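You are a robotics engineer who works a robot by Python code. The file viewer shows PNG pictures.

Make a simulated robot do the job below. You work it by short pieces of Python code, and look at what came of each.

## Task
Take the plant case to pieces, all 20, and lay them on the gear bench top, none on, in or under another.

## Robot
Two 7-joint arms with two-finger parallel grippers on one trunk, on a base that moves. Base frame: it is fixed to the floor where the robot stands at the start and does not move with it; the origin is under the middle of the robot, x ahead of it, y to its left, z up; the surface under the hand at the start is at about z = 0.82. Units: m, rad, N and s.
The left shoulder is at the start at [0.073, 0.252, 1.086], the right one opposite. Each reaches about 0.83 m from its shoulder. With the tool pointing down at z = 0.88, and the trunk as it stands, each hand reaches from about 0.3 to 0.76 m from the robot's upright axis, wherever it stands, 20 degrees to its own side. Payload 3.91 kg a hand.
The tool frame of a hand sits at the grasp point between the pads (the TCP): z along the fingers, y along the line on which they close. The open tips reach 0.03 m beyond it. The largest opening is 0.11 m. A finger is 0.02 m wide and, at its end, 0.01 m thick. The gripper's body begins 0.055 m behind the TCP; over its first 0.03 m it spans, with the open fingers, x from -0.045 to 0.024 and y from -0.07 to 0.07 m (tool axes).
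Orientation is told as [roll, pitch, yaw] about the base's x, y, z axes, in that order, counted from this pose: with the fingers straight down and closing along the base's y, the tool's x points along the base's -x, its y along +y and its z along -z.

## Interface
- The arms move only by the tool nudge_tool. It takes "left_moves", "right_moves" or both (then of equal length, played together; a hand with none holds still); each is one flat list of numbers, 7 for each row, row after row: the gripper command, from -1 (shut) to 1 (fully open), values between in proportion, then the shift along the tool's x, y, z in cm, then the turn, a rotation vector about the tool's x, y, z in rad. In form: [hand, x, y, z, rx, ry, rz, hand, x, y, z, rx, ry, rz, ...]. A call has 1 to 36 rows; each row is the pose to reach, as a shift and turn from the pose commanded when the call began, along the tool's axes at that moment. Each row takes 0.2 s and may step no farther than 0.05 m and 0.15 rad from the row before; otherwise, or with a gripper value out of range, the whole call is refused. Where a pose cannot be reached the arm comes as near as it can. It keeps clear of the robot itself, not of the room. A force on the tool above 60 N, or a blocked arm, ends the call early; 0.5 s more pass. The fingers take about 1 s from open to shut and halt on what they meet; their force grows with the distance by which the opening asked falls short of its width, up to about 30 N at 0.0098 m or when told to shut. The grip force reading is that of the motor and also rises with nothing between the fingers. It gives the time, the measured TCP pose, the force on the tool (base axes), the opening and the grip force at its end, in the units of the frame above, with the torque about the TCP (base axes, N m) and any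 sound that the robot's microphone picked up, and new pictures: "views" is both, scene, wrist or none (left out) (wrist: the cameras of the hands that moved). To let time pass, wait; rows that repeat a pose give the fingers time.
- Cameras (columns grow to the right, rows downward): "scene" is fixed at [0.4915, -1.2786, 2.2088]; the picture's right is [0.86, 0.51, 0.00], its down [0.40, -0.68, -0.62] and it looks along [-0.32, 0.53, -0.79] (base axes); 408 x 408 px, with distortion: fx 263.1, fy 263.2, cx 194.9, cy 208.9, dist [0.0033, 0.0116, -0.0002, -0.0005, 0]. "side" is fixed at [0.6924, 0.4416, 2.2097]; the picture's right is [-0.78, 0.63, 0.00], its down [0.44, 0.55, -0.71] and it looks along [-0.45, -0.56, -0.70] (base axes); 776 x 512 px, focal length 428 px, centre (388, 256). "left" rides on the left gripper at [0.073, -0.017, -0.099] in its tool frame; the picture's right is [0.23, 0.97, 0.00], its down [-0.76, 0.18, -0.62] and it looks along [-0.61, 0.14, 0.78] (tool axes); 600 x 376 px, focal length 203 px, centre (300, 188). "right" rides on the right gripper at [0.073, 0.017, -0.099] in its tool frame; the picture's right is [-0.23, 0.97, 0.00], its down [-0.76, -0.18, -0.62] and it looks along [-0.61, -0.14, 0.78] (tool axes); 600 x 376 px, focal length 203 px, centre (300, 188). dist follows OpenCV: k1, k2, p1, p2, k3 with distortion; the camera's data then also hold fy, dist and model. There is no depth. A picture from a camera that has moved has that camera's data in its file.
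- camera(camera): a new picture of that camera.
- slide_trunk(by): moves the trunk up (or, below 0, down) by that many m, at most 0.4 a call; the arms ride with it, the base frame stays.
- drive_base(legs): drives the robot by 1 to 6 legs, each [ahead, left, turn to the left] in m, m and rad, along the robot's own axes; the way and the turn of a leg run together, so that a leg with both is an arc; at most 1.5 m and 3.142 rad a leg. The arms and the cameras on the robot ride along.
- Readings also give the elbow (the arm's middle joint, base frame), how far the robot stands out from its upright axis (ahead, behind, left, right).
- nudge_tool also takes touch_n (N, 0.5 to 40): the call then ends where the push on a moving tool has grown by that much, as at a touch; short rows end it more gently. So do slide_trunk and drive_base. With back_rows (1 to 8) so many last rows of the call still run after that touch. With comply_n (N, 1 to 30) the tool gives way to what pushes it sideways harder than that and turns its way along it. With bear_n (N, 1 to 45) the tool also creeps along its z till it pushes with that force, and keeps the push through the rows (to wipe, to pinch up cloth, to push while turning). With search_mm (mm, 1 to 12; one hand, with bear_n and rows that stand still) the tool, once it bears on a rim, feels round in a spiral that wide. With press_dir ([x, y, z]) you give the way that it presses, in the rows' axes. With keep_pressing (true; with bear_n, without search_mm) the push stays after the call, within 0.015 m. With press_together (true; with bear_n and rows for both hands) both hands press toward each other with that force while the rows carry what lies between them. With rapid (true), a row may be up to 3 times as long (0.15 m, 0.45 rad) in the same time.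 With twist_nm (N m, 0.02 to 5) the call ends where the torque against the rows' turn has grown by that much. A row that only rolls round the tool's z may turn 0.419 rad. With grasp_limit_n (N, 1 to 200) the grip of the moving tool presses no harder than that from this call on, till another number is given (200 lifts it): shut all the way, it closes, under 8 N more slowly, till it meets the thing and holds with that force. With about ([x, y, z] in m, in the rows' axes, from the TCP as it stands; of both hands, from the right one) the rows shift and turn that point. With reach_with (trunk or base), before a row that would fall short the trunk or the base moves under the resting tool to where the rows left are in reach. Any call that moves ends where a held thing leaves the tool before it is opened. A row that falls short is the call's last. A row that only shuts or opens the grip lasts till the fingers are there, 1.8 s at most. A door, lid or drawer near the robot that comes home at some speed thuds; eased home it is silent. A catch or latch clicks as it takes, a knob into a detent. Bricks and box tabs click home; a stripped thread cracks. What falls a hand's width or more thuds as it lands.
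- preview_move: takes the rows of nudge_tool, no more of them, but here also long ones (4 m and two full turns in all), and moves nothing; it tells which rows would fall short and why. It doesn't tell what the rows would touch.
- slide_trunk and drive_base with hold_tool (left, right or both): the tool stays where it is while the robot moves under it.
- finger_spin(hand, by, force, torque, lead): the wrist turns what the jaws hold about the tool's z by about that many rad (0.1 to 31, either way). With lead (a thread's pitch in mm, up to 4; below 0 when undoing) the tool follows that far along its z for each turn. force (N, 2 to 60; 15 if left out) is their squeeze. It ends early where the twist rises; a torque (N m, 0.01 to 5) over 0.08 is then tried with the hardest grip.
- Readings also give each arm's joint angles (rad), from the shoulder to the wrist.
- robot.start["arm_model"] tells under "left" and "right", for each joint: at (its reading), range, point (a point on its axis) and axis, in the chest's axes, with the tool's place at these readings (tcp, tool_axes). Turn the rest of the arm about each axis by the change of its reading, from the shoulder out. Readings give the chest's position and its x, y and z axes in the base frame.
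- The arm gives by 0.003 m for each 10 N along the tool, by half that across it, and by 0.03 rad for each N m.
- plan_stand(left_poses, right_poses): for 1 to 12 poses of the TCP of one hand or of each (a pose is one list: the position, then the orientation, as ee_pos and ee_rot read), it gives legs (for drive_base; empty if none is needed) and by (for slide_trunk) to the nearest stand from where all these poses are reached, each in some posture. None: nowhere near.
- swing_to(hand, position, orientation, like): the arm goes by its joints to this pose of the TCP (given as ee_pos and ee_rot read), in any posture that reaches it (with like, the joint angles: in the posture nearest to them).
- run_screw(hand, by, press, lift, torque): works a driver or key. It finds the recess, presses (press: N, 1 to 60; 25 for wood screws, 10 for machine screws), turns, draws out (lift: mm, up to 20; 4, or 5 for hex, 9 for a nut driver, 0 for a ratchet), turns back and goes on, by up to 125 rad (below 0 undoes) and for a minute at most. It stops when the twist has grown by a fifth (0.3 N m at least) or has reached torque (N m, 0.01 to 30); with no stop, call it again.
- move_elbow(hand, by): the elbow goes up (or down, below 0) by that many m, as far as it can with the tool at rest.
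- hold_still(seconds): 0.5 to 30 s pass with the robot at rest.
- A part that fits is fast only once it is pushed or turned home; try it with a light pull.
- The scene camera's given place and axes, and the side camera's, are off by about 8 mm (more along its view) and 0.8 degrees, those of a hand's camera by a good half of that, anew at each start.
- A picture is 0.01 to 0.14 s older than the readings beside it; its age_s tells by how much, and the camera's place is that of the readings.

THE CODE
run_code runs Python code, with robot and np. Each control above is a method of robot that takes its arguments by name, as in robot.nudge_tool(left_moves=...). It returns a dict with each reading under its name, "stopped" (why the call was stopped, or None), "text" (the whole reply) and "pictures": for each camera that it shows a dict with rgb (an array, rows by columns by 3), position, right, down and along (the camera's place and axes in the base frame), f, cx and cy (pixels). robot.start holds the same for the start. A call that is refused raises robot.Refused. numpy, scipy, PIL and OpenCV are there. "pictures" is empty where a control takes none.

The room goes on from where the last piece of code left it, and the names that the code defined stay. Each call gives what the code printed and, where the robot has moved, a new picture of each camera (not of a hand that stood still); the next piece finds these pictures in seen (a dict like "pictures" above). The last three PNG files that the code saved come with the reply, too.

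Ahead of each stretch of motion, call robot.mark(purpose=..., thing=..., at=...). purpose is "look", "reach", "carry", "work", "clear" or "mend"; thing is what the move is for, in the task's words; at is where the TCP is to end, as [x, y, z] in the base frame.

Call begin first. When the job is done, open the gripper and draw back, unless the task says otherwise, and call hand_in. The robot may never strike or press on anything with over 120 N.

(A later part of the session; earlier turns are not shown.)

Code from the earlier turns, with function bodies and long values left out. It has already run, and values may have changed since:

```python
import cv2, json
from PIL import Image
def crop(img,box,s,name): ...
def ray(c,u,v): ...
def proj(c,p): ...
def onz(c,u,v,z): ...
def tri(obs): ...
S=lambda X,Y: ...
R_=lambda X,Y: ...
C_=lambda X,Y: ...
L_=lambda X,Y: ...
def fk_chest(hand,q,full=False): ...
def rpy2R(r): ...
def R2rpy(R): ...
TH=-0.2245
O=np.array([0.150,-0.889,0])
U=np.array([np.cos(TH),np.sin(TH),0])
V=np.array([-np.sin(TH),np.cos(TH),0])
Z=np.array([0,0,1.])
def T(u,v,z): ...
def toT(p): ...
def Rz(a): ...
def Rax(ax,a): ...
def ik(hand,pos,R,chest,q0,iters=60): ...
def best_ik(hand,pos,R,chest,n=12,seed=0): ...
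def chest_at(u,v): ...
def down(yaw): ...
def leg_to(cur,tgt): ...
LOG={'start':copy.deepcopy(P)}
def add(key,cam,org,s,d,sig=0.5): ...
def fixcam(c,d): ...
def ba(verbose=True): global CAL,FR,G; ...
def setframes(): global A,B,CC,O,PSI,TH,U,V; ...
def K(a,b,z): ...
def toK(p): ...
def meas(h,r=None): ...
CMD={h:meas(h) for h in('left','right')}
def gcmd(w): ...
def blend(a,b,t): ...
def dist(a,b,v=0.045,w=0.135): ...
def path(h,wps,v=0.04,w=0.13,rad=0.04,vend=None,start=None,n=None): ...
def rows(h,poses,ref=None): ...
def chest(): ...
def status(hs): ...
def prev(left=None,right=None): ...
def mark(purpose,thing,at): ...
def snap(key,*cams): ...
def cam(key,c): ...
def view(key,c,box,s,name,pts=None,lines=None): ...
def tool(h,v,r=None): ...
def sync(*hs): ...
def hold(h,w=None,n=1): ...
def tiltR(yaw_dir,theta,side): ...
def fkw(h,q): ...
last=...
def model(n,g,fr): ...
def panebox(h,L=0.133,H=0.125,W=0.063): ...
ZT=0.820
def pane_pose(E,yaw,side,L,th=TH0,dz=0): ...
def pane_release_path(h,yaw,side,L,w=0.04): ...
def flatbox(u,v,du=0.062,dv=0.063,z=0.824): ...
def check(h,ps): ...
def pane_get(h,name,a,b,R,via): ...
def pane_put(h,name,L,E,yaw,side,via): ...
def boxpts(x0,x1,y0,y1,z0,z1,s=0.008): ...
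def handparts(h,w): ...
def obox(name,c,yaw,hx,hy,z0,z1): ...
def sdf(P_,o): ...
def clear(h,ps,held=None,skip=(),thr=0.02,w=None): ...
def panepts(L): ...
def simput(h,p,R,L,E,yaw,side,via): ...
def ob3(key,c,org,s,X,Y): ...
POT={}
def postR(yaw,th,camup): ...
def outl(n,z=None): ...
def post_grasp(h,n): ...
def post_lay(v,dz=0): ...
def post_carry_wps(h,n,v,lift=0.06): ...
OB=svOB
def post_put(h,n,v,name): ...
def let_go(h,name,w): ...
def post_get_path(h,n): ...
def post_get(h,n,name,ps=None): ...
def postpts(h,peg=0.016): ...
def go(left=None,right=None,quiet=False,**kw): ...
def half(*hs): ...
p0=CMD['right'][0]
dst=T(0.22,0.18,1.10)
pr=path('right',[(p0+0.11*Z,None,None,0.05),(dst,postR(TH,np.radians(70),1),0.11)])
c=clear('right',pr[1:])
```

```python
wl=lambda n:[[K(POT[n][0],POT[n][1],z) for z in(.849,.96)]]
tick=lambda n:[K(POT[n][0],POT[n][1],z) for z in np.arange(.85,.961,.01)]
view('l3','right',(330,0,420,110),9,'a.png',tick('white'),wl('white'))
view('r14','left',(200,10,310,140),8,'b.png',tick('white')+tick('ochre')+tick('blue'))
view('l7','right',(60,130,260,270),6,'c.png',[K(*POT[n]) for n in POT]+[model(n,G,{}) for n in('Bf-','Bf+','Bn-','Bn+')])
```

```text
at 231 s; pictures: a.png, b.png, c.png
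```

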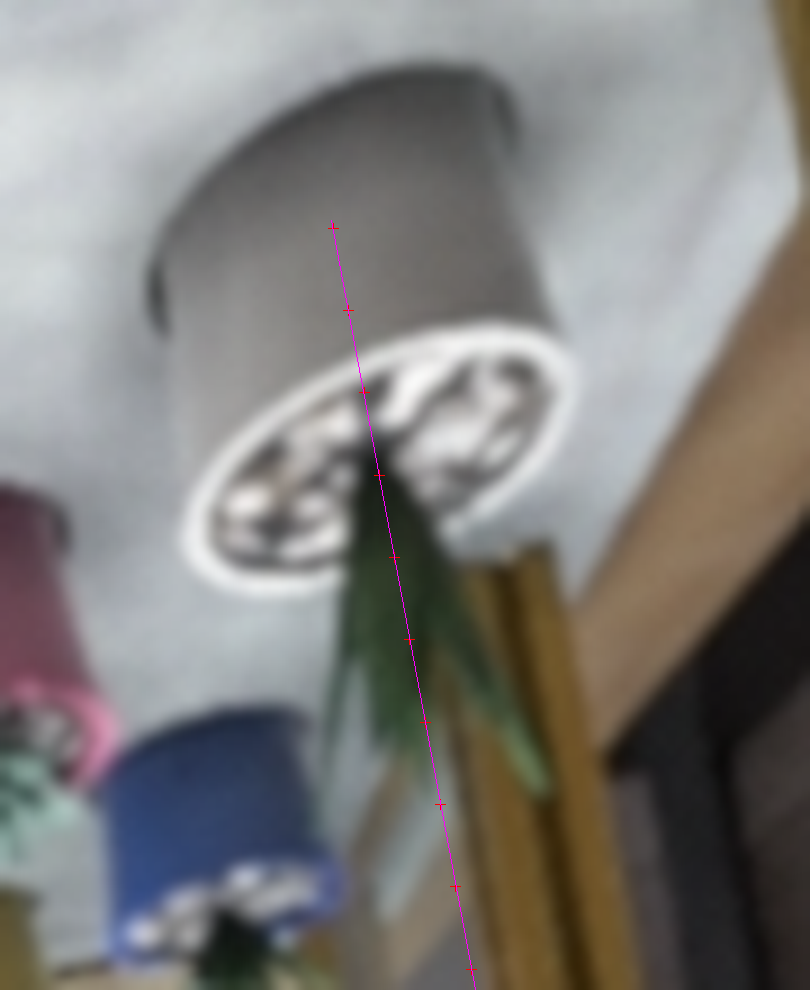

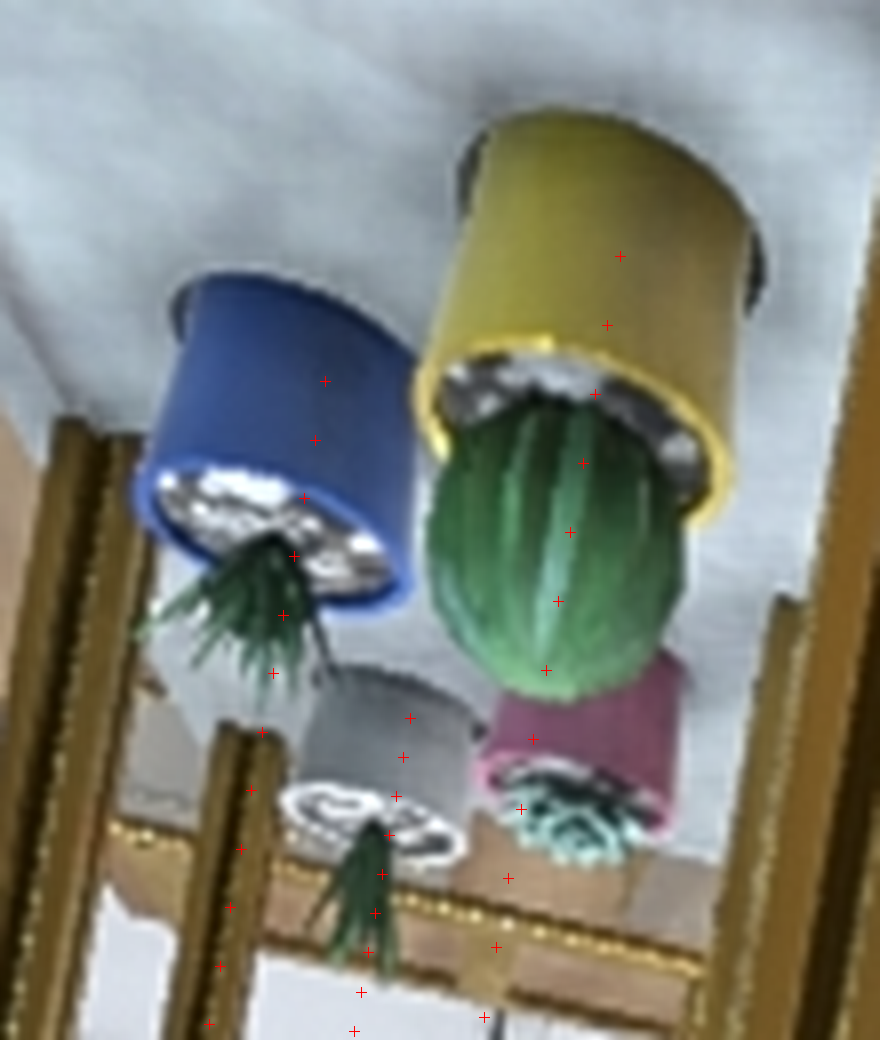

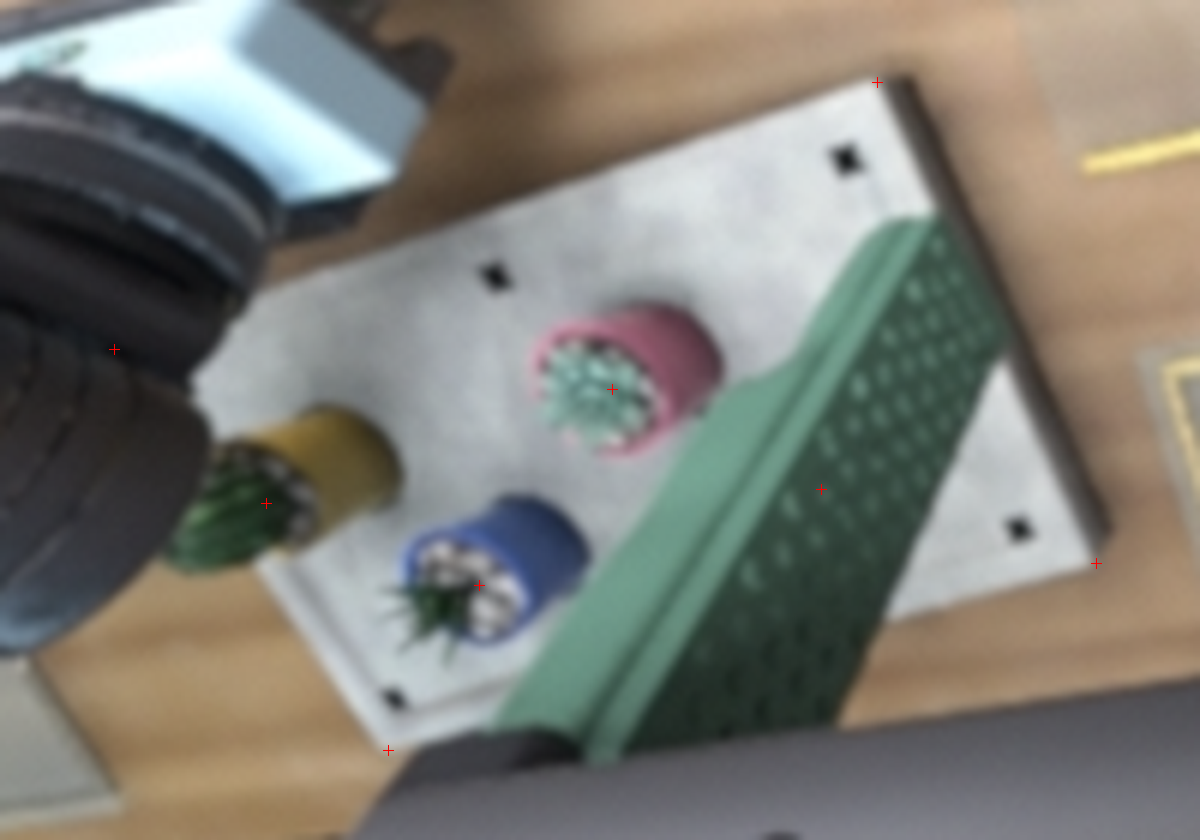

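```python
del OB['plantwhite']
POTC={'ochre':(.0245,.0925),'blue':(-.025,.043),'pink':(.0247,-.043),'white':(-.025,-.0935)}
for n,(a,b) in POTC.items(): obox('pot'+n,K(a,b,0),PSI,.024,.024,.849,{'ochre':.916,'blue':.905,'pink':.895,'white':.925}[n])
Rpot=postR(PSI,np.pi/2,1); ZP=0.888
def pot_get(n,name,via):
    h='left'; p=K(*POTC[n],ZP)
    ps=path(h,via+[(p+0.095*Z,Rpot,0.068,0.03),(p,Rpot,0.066,0,0.025)])
    c=clear(h,ps[1:]); print(len(ps),c); assert all(x[0]>0.004 for x in c.values()); check(h,ps)
    mark('reach',name,p)
    assert go(left=ps+[(p,Rpot,0.0)],grasp_limit_n=14)
    assert 0.038<last['left_width']<0.052
let_go('left','near middle post',0.032)
p0=CMD['left'][0]
pot_get('ochre','cactus pot',[(p0+0.10*Z,None,0.036,0.05)])
snap('l8','left')
p=CMD['left'][0]; mark('carry','cactus pot',p+0.025*Z)
go(left=path('left',[(p+0.025*Z,None,None)],v=0.005),touch_n=10)
snap('l9','left')
view('l9','left',(150,20,480,260),3.5,'a.png')
```

```text
13 {('finger', 'potochre'): (0.009, 11), ('finger', 'potblue'): (0.015, 11), ('finger', 'base'): (0.009, 11)}
left T [0.1705 0.6059 0.8877] K [0.0241 0.0917 0.8877] err mm [-0.5 -0.8 -0.3] rot [-0.002 -0.004  0.003] w 0.0439 gf 11.1 F [0.1, 0.1, 0.3] M [-0.02, 0.01, -0.01] 
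  q [1.672, 0.206, -1.908, 1.566, 1.445, -1.21, -1.693] elbT [0.0788 0.879  1.1897]
  >> left joints allow a turn about the tool's z of: [1.222, -4.712]
  t 235.8 chest [0.0278, -0.2635, 1.2433]
left T [0.1706 0.6073 0.9126] K [0.0244 0.093  0.9126] err mm [-0.1  0.5 -0.4] rot [-0.002 -0.004  0.003] w 0.0439 gf 11.5 F [-0.1, 0.5, -1.0] M [-0.02, 0.0, 0.01] 
  q [1.721, 0.22, -1.892, 1.606, 1.484, -1.237, -1.684] elbT [0.0787 0.8823 1.2033]
  >> left joints allow a turn about the tool's z of: [1.222, -4.712]
  t 237.7 chest [0.0277, -0.2635, 1.2434]
at 238 s; pictures: scene, left, side, a.png
```

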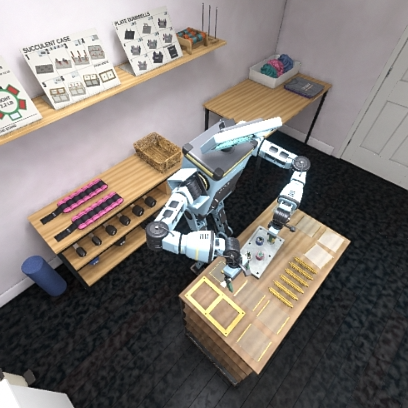

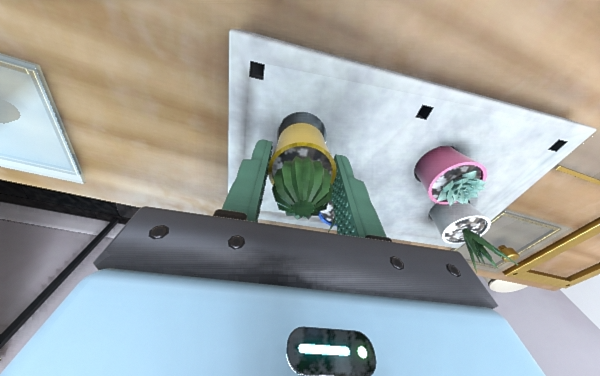

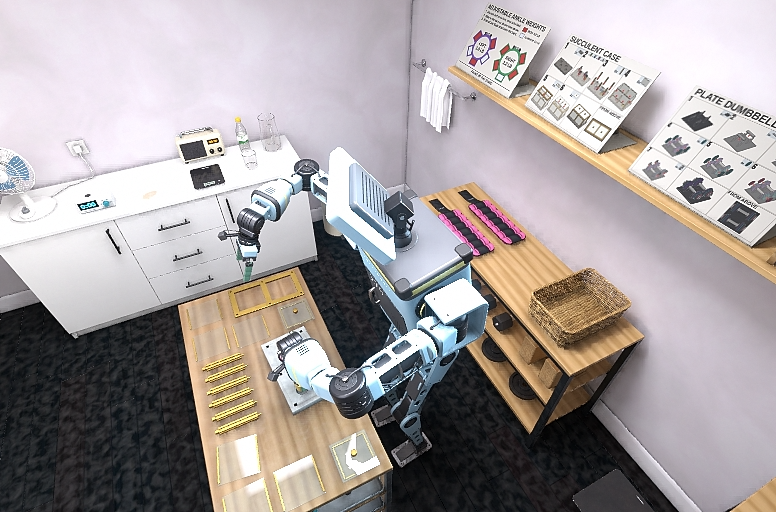

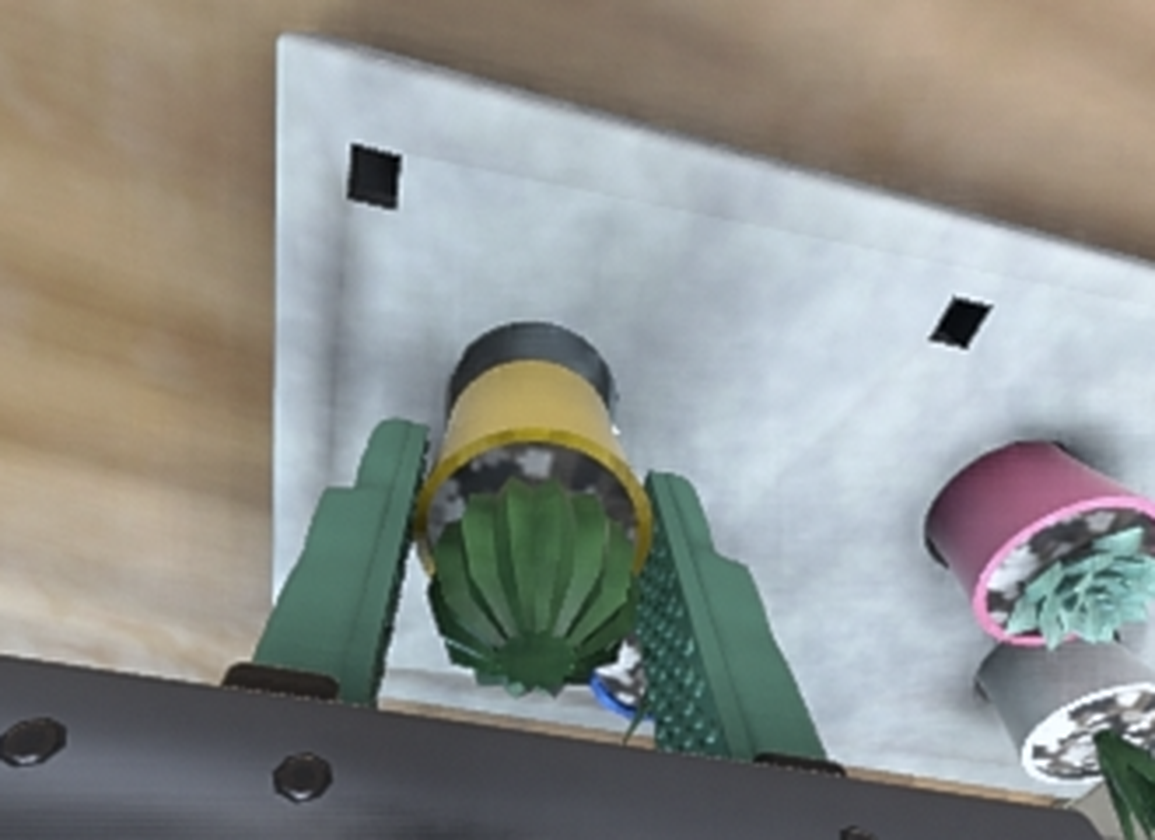

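```python
c=cam('l9','left'); o,d=ray(c,150+535/3.5,20+361/3.5); pc=meas('left')[0]
ts=np.linspace(0.1,0.25,1500); Pt=o+ts[:,None]*d; rr=np.linalg.norm(Pt[:,:2]-pc[:2],axis=1); i=np.argmax(rr<0.0215)
dep=0.849-(Pt[i,2]-(pc[2]-0.8877)); print('recess depth about',dep)
dep=float(np.clip(dep,0.004,0.02))
RT=postR(TH,np.pi/2,1)
def pot_put(n,name,u,zt,margin,v=0.745,top=0.955):
    h='left'; half(h); OB.pop('pot'+n); p=CMD[h][0]; dst=T(u,v,zt)
    ps=path(h,[(np.r_[p[:2],top],None,None,0.025,0.022),(np.r_[dst[:2],top],RT,None,0.04),(dst+margin*Z,RT,None,0,0.028)],v=0.034)
    held=boxpts(-.022,.022,-.022,.022,0,zt-ZT); k=next(i for i,q in enumerate(ps) if q[0][2]>0.91)
    c=clear(h,ps[k:],held,w=0.044); print(len(ps),c); assert all(x[0]>0.004 for x in c.values()); check(h,ps)
    mark('carry',name,dst)
    assert go(left=ps)
    go(left=path(h,[(dst-(margin+0.002)*Z,None,None)],v=0.003),touch_n=2.5)
    assert last['stopped']
    obox('pot'+n,dst,TH,.024,.024,ZT,0.905)
    return meas(h)[0][2]
zt=pot_put('ochre','cactus pot',0.29,0.8587+dep,0.011); print(zt)
```

```text
recess depth about 0.0053733235930059076
12 {('finger', 'potblue'): (0.016, 0), ('held', 'potblue'): (0.005, 0), ('held', 'table'): (0.011, 11)}
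left T [0.2881 0.7444 0.8753] K [0.1545 0.2182 0.8753] err mm [-2.  -0.2  0.2] rot [-0.001 -0.001  0.004] w 0.0439 gf 11.8 F [-0.4, 0.8, -0.6] M [-0.01, 0.01, -0.02] 
  q [1.632, 0.351, -1.861, 1.166, 1.562, -1.194, -2.349] elbT [0.0672 0.9228 1.1792]
  >> left joints allow a turn about the tool's z of: [0.524, -5.236]
  t 240.5 chest [0.0281, -0.2636, 1.2429]
left T [0.2885 0.7442 0.8725] K [0.1549 0.2179 0.8725] err mm [0. 0. 0.] rot [0. 0. 0.] w 0.0439 gf 11.1 F [-0.1, -0.4, -0.1] M [0.0, -0.01, 0.02] 
  q [1.623, 0.347, -1.855, 1.155, 1.557, -1.192, -2.356] elbT [0.0638 0.9235 1.177 ]
  >> left joints allow a turn about the tool's z of: [0.524, -5.236]
  >> stopped in row 4 (left hand): the force on the tool changed by as much as was asked; the commanded pose now lies on the row's line, as far along as the tool got
  t 241.9 chest [0.0281, -0.2636, 1.2428]
0.8725
at 242 s; pictures: scene, left, side
```

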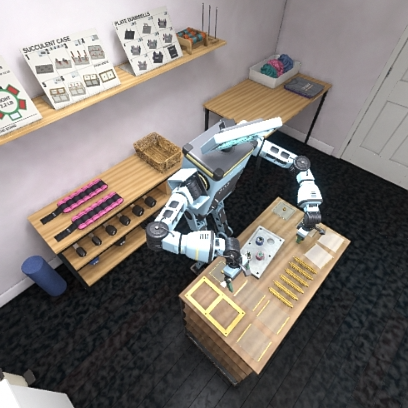

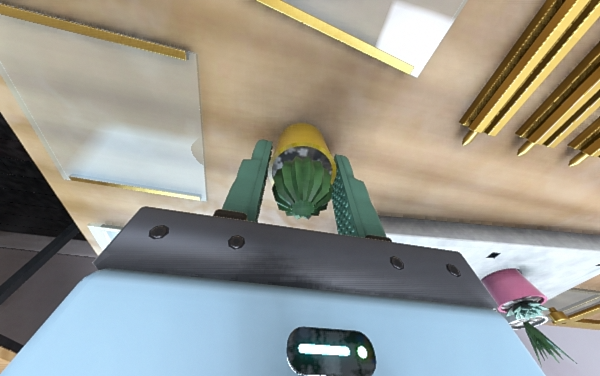

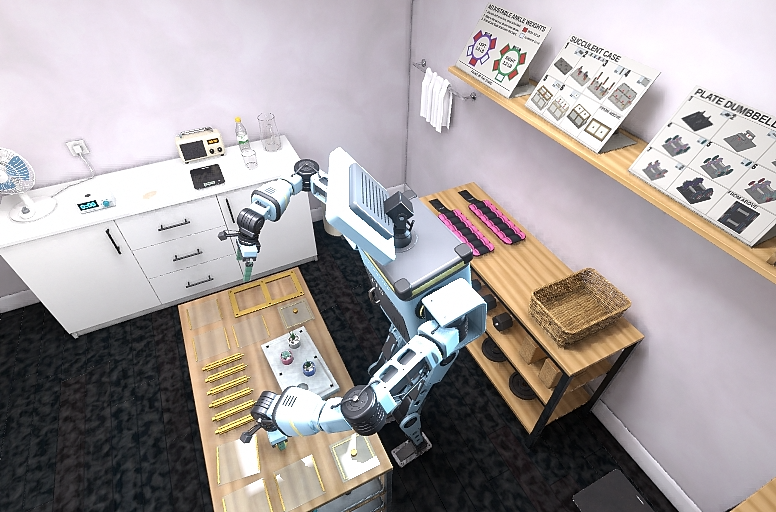

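```python
def pot_next(prevname,n,name,u):
    let_go('left',prevname,0.064)
    p0=CMD['left'][0]
    pot_get(n,name,[(p0+0.115*Z,None,0.066,0.03)])
    z=meas('left')[0][2]
    return pot_put(n,name,u,0.8725+(z-0.8877),0.008,top=0.965)
print(pot_next('cactus pot','blue','blue plant pot',0.215))
```

```text
15 {('finger', 'potochre'): (0.008, 0), ('finger', 'potblue'): (0.009, 13), ('finger', 'potpink'): (0.018, 11), ('finger', 'base'): (0.009, 13)}
left T [0.1278 0.5543 0.888 ] K [-0.0234  0.0443  0.888 ] err mm [1.8 1.1 0. ] rot [-0.003  0.    -0.003] w 0.0439 gf 14.7 F [0.1, 0.1, 0.0] M [0.0, -0.02, 0.01] 
  q [1.656, 0.093, -1.904, 1.611, 1.412, -1.23, -1.532] elbT [0.0825 0.8427 1.1849]
  >> left joints allow a turn about the tool's z of: [1.396, -5.061]
  t 247.7 chest [0.0279, -0.2636, 1.243]
14 {('held', 'base'): (0.013, 0), ('held', 'table'): (0.008, 12)}
left T [0.2157 0.7428 0.8799] K [0.0823 0.2236 0.8799] err mm [ 0.2 -2.3 -0.9] rot [-0.    -0.001  0.001] w 0.0437 gf 14.5 F [-0.2, 0.4, -0.6] M [-0.01, -0.02, 0.02] 
  q [1.674, 0.497, -1.915, 1.55, 1.464, -1.169, -2.098] elbT [0.0463 0.9702 1.1942]
  >> left joints allow a turn about the tool's z of: [0.873, -5.061]
  t 251.0 chest [0.0279, -0.2636, 1.2431]
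left T [0.2143 0.7433 0.8714] K [0.0809 0.2242 0.8714] err mm [0. 0. 0.] rot [0. 0. 0.] w 0.0437 gf 15.4 F [0.7, 0.5, 0.5] M [0.07, 0.05, -0.01] 
  q [1.658, 0.497, -1.918, 1.546, 1.45, -1.159, -2.096] elbT [0.0451 0.9726 1.1875]
  >> left joints allow a turn about the tool's z of: [0.873, -5.236]
  >> stopped in row 6 (left hand): the force on the tool changed by as much as was asked; the commanded pose now lies on the row's line, as far along as the tool got
  t 252.7 chest [0.0279, -0.2636, 1.2431]
0.8714
at 253 s; pictures: scene, left, side
```

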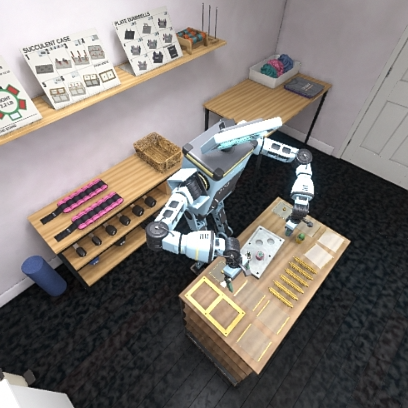

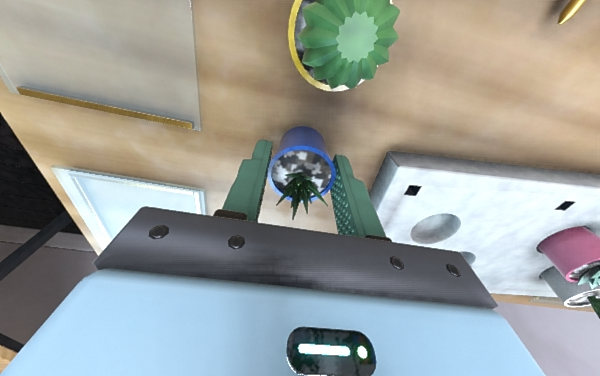

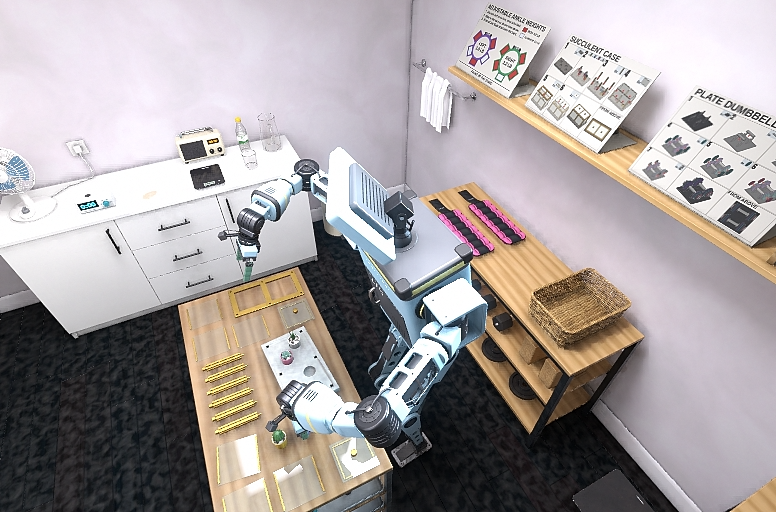

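```python
print(pot_next('blue plant pot','pink','pink plant pot',0.14))
print(pot_next('pink plant pot','white','white plant pot',0.065))
```

```text
15 {('finger', 'potblue'): (0.008, 0), ('finger', 'potwhite'): (0.016, 13), ('finger', 'potpink'): (0.009, 13), ('finger', 'base'): (0.009, 13), ('body', 'potwhite'): (0.018, 13)}
left T [0.1833 0.4713 0.8873] K [ 0.0239 -0.0435  0.8873] err mm [-0.9 -0.4 -0.7] rot [-0.    -0.002  0.   ] w 0.0442 gf 14.7 F [0.1, -1.0, 0.7] M [0.02, 0.03, 0.0] 
  q [1.611, -0.202, -1.871, 1.093, 1.527, -1.258, -1.766] elbT [0.0696 0.7436 1.1738]
  >> left joints allow a turn about the tool's z of: [1.222, -4.712]
  t 258.4 chest [0.0278, -0.2636, 1.2432]
16 {('finger', 'potwhite'): (0.015, 0), ('held', 'base'): (0.014, 0), ('held', 'potwhite'): (0.006, 1), ('held', 'table'): (0.008, 14)}
left T [0.1419 0.7466 0.8791] K [0.0092 0.2344 0.8791] err mm [ 2.2  1.1 -1. ] rot [0.004 0.007 0.005] w 0.0442 gf 14.4 F [-0.7, 0.9, 0.0] M [0.02, 0.02, 0.0] 
  q [1.695, 0.604, -1.972, 1.855, 1.358, -1.162, -1.88] elbT [0.0248 1.0042 1.1968]
  >> left joints allow a turn about the tool's z of: [1.047, -5.061]
  t 262.0 chest [0.0279, -0.2636, 1.2432]
left T [0.1411 0.7447 0.8717] K [0.0082 0.2326 0.8717] err mm [0. 0. 0.] rot [0. 0. 0.] w 0.0442 gf 14.5 F [-0.5, 0.1, -1.0] M [-0.01, 0.02, 0.0] 
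  q [1.676, 0.593, -1.976, 1.84, 1.342, -1.152, -1.878] elbT [0.033  0.9979 1.1916]
  >> left joints allow a turn about the tool's z of: [1.047, -5.061]
  >> stopped in row 6 (left hand): the force on the tool changed by as much as was asked; the commanded pose now lies on the row's line, as far along as the tool got
  t 263.8 chest [0.0279, -0.2636, 1.2431]
0.8717
17 {('finger', 'potpink'): (0.008, 0), ('finger', 'potwhite'): (0.009, 15), ('finger', 'base'): (0.009, 15), ('body', 'potwhite'): (0.018, 15)}
left T [0.14   0.4185 0.8861] K [-0.0242 -0.0919  0.8861] err mm [ 1.   1.5 -1.9] rot [-0.003  0.003 -0.005] w 0.0441 gf 14.4 F [-0.4, 0.6, -0.2] M [0.02, 0.0, 0.0] 
  q [1.503, -0.316, -1.754, 1.063, 1.375, -1.358, -1.677] elbT [0.0498 0.7092 1.144 ]
  >> left joints allow a turn about the tool's z of: [0.524, -3.665]
  t 269.9 chest [0.0277, -0.2635, 1.2433]
18 {('held', 'base'): (0.014, 0), ('held', 'table'): (0.008, 16)}
left T [0.0641 0.7468 0.8773] K [-0.0682  0.2421  0.8773] err mm [-0.4  1.9 -1.6] rot [ 0.003  0.001 -0.   ] w 0.0441 gf 14.5 F [-0.5, 0.1, -1.2] M [-0.03, 0.01, -0.01] 
  q [1.532, 0.717, -1.857, 2.128, 1.152, -1.304, -1.698] elbT [-0.0012  1.0314  1.1634]
  >> left joints allow a turn about the tool's z of: [1.396, -5.236]
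  t 273.8 chest [0.0278, -0.2635, 1.2432]
left T [0.0645 0.7451 0.8706] K [-0.068   0.2404  0.8706] err mm [0. 0. 0.] rot [0. 0. 0.] w 0.0441 gf 14.6 F [0.3, -0.2, -0.1] M [-0.03, 0.04, 0.0] 
  q [1.518, 0.71, -1.861, 2.108, 1.14, -1.293, -1.702] elbT [0.0013 1.0311 1.1555]
  >> left joints allow a turn about the tool's z of: [1.396, -5.236]
  >> stopped in row 6 (left hand): the force on the tool changed by as much as was asked; the commanded pose now lies on the row's line, as far along as the tool got
  t 275.5 chest [0.0278, -0.2635, 1.2432]
0.8706
at 276 s; pictures: scene, left, side
```

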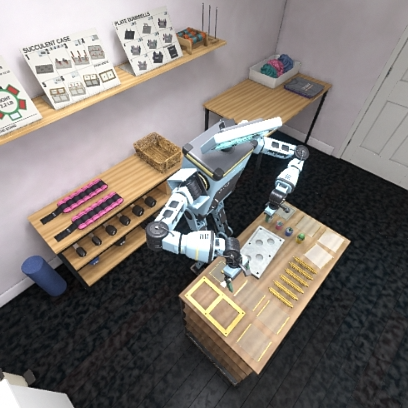

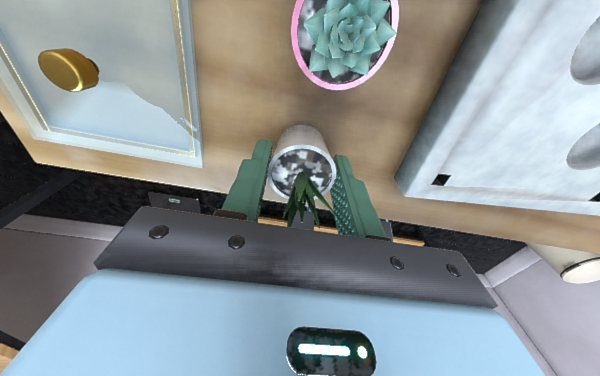

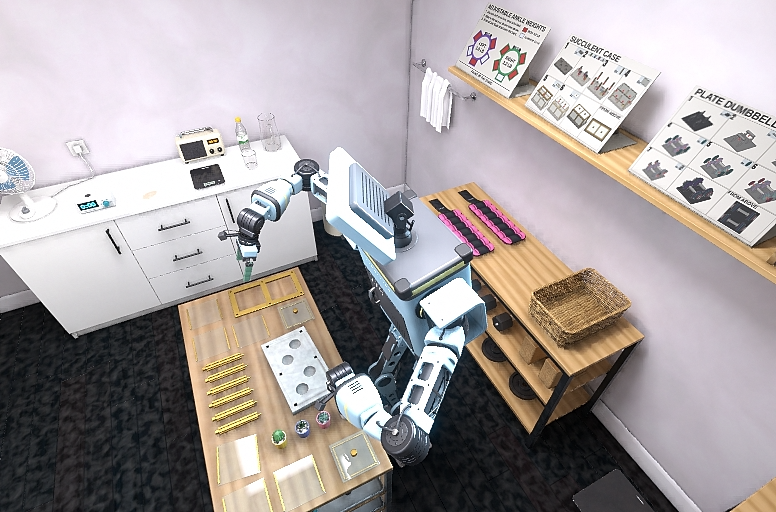

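```python
let_go('left','white plant pot',0.064)
p0=CMD['left'][0]; dst=T(0.19,0.82,1.11)
pl=path('left',[(p0+0.13*Z,None,0.07,0.04),(dst,postR(TH,np.radians(70),1),0.11)]); c=clear('left',pl[1:]); print(c); check('left',pl)
mark('clear','white plant pot',dst)
go(left=pl)
snap('end','left','right','scene','side')
def topdown(key,c,z=0.825,s=1200):
    us=np.arange(0.56,-0.04,-1/s); vs=np.arange(1.0,-0.04,-1/s); UU,VV=np.meshgrid(us,vs,indexing='ij')
    W=O+UU[...,None]*U+VV[...,None]*V+z*Z; uv=proj(cam(key,c),W.reshape(-1,3)).reshape(*UU.shape,2).astype(np.float32)-(0 if c=='scene' else 0.5)
    return cv2.remap(LOG[key][c]['rgb'],uv[...,0],uv[...,1],cv2.INTER_CUBIC)
Image.fromarray(topdown('end','side')).save('a.png'); Image.fromarray(topdown('end','scene')).save('b.png')
Image.fromarray(np.vstack([cv2.resize(LOG['end'][k]['rgb'][:260],None,fx=2,fy=2,interpolation=cv2.INTER_CUBIC) for k in('left','right')])).save('c.png')
```

```text
{('finger', 'potwhite'): (0.009, 0)}
left T [0.1895 0.821  1.1094] K [0.0638 0.3039 1.1094] err mm [-0.2  1.1 -0.6] rot [-0.    -0.002 -0.002] w 0.1089 gf 0.0 F [-0.1, 0.2, 0.8] M [0.0, 0.02, 0.05] 
  q [1.939, 0.929, -1.588, 2.089, 1.381, -1.457, -2.023] elbT [-0.0393  1.0789  1.2696]
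  >> left joints allow a turn about the tool's z of: [0.873, -5.061]
  t 278.5 chest [0.0281, -0.2637, 1.2429]
at 279 s; pictures: scene, left, side, a.png, b.png, c.png
```

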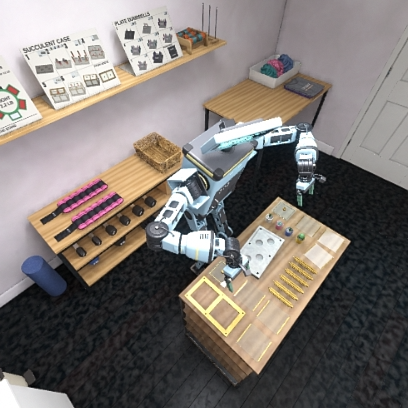

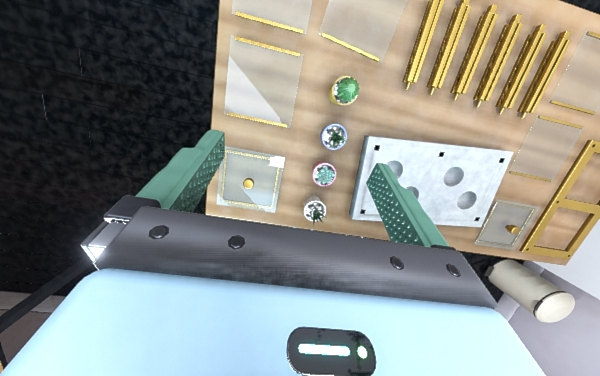

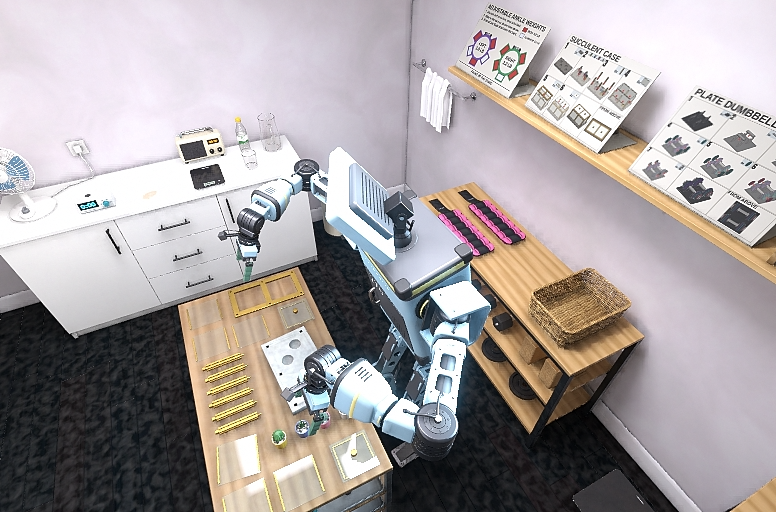

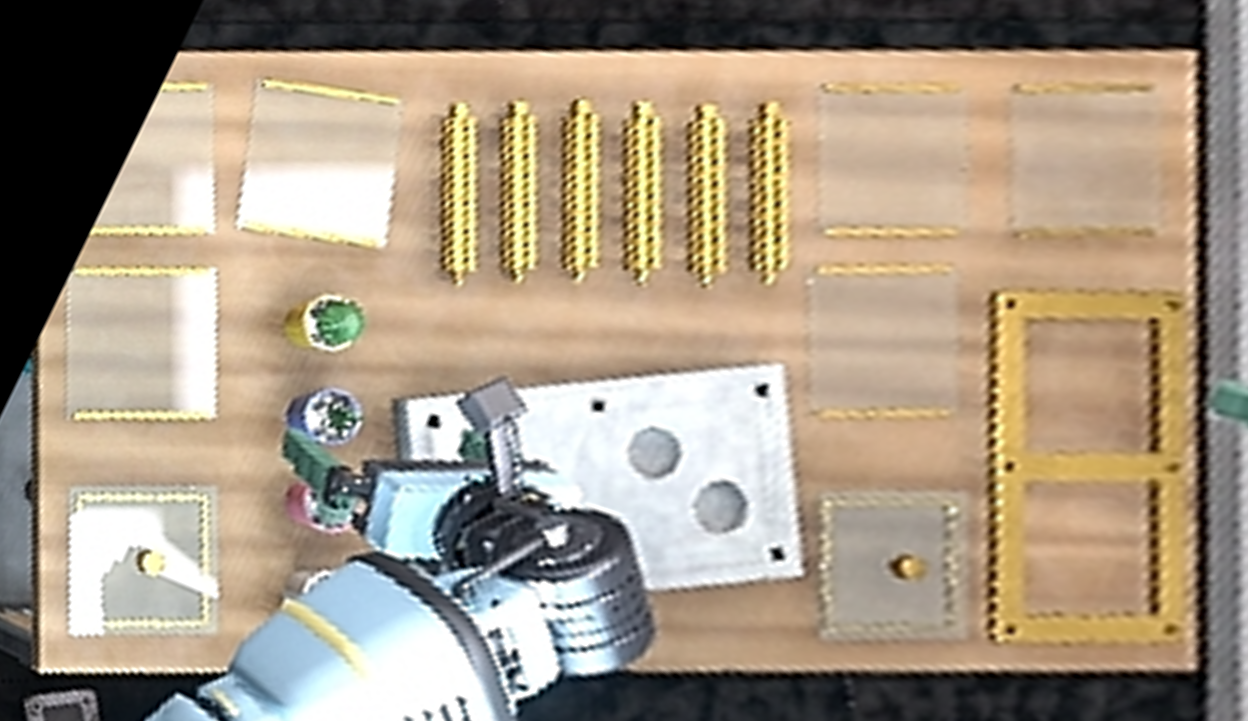

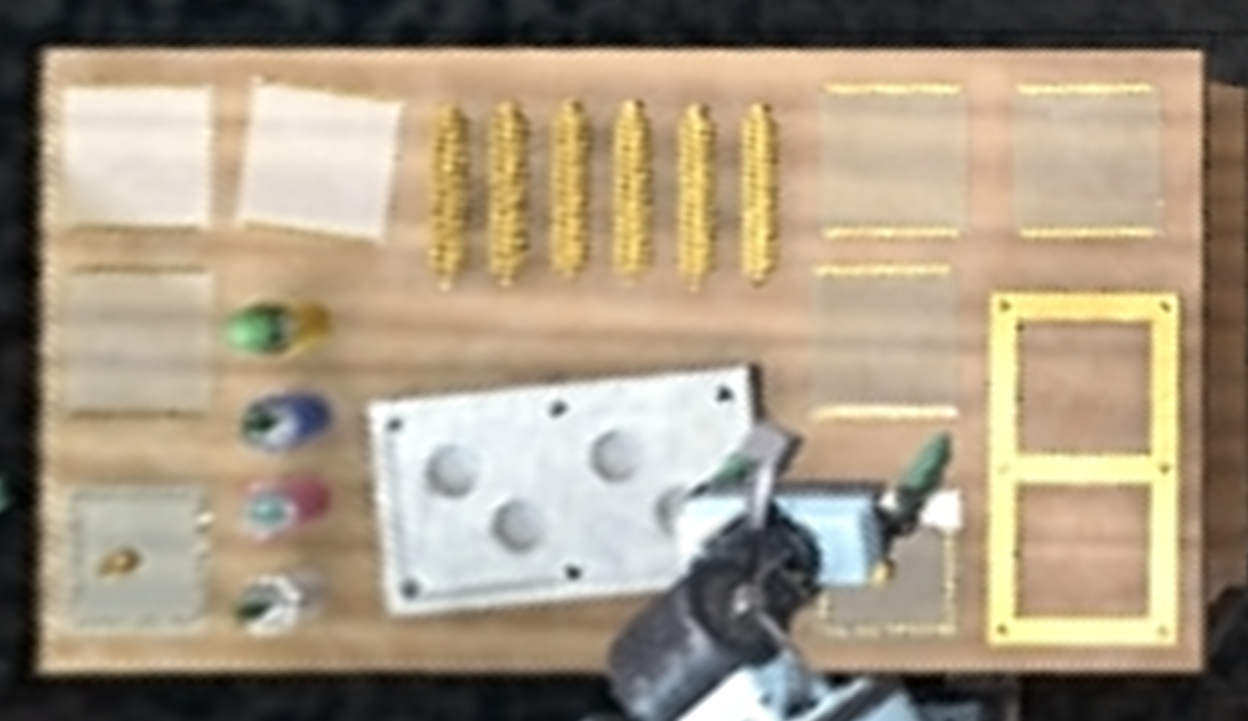

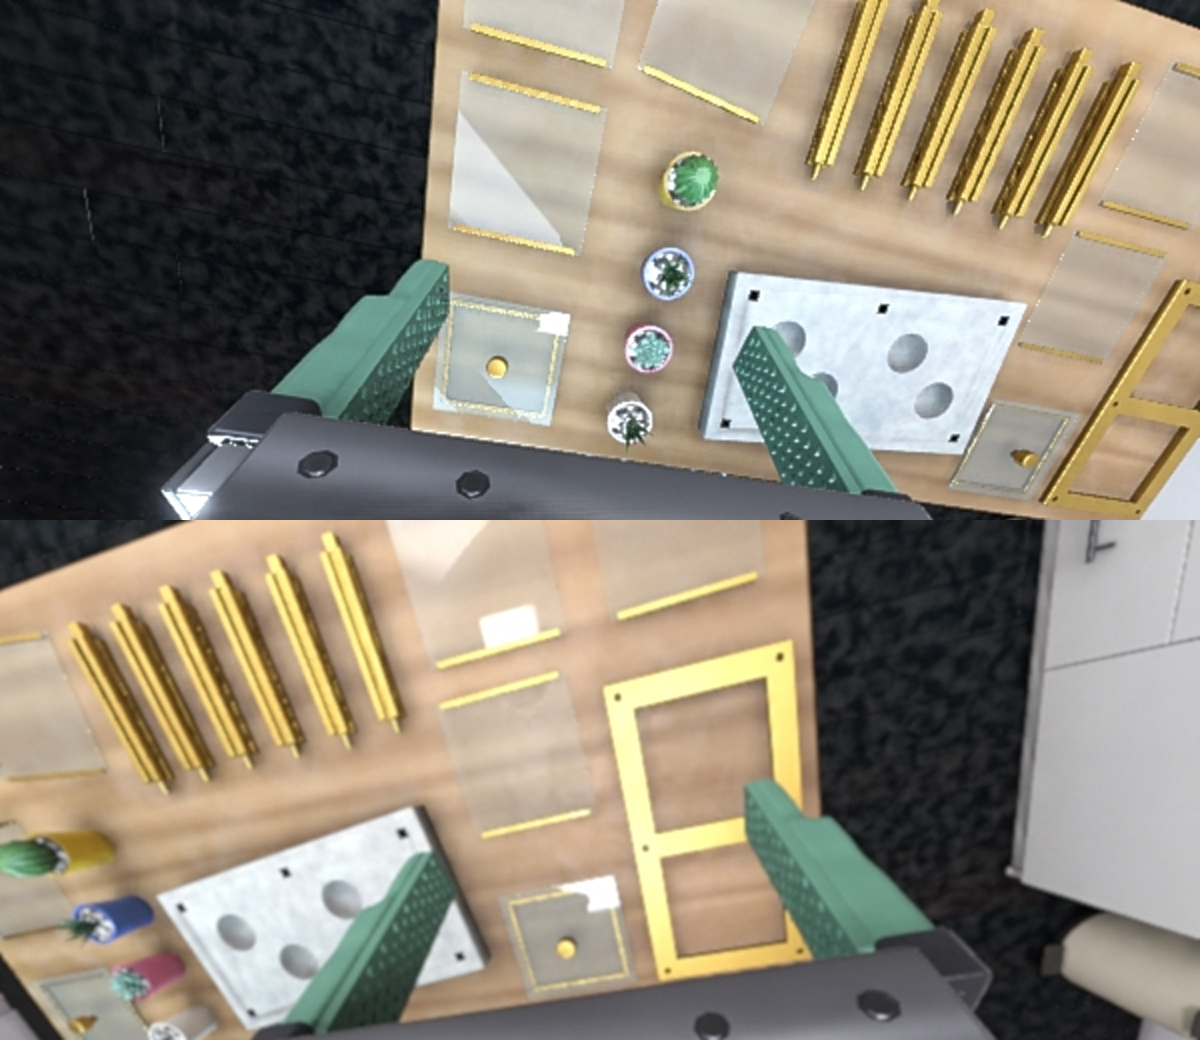

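Request:
hand_in()

```text
Handed in.
```

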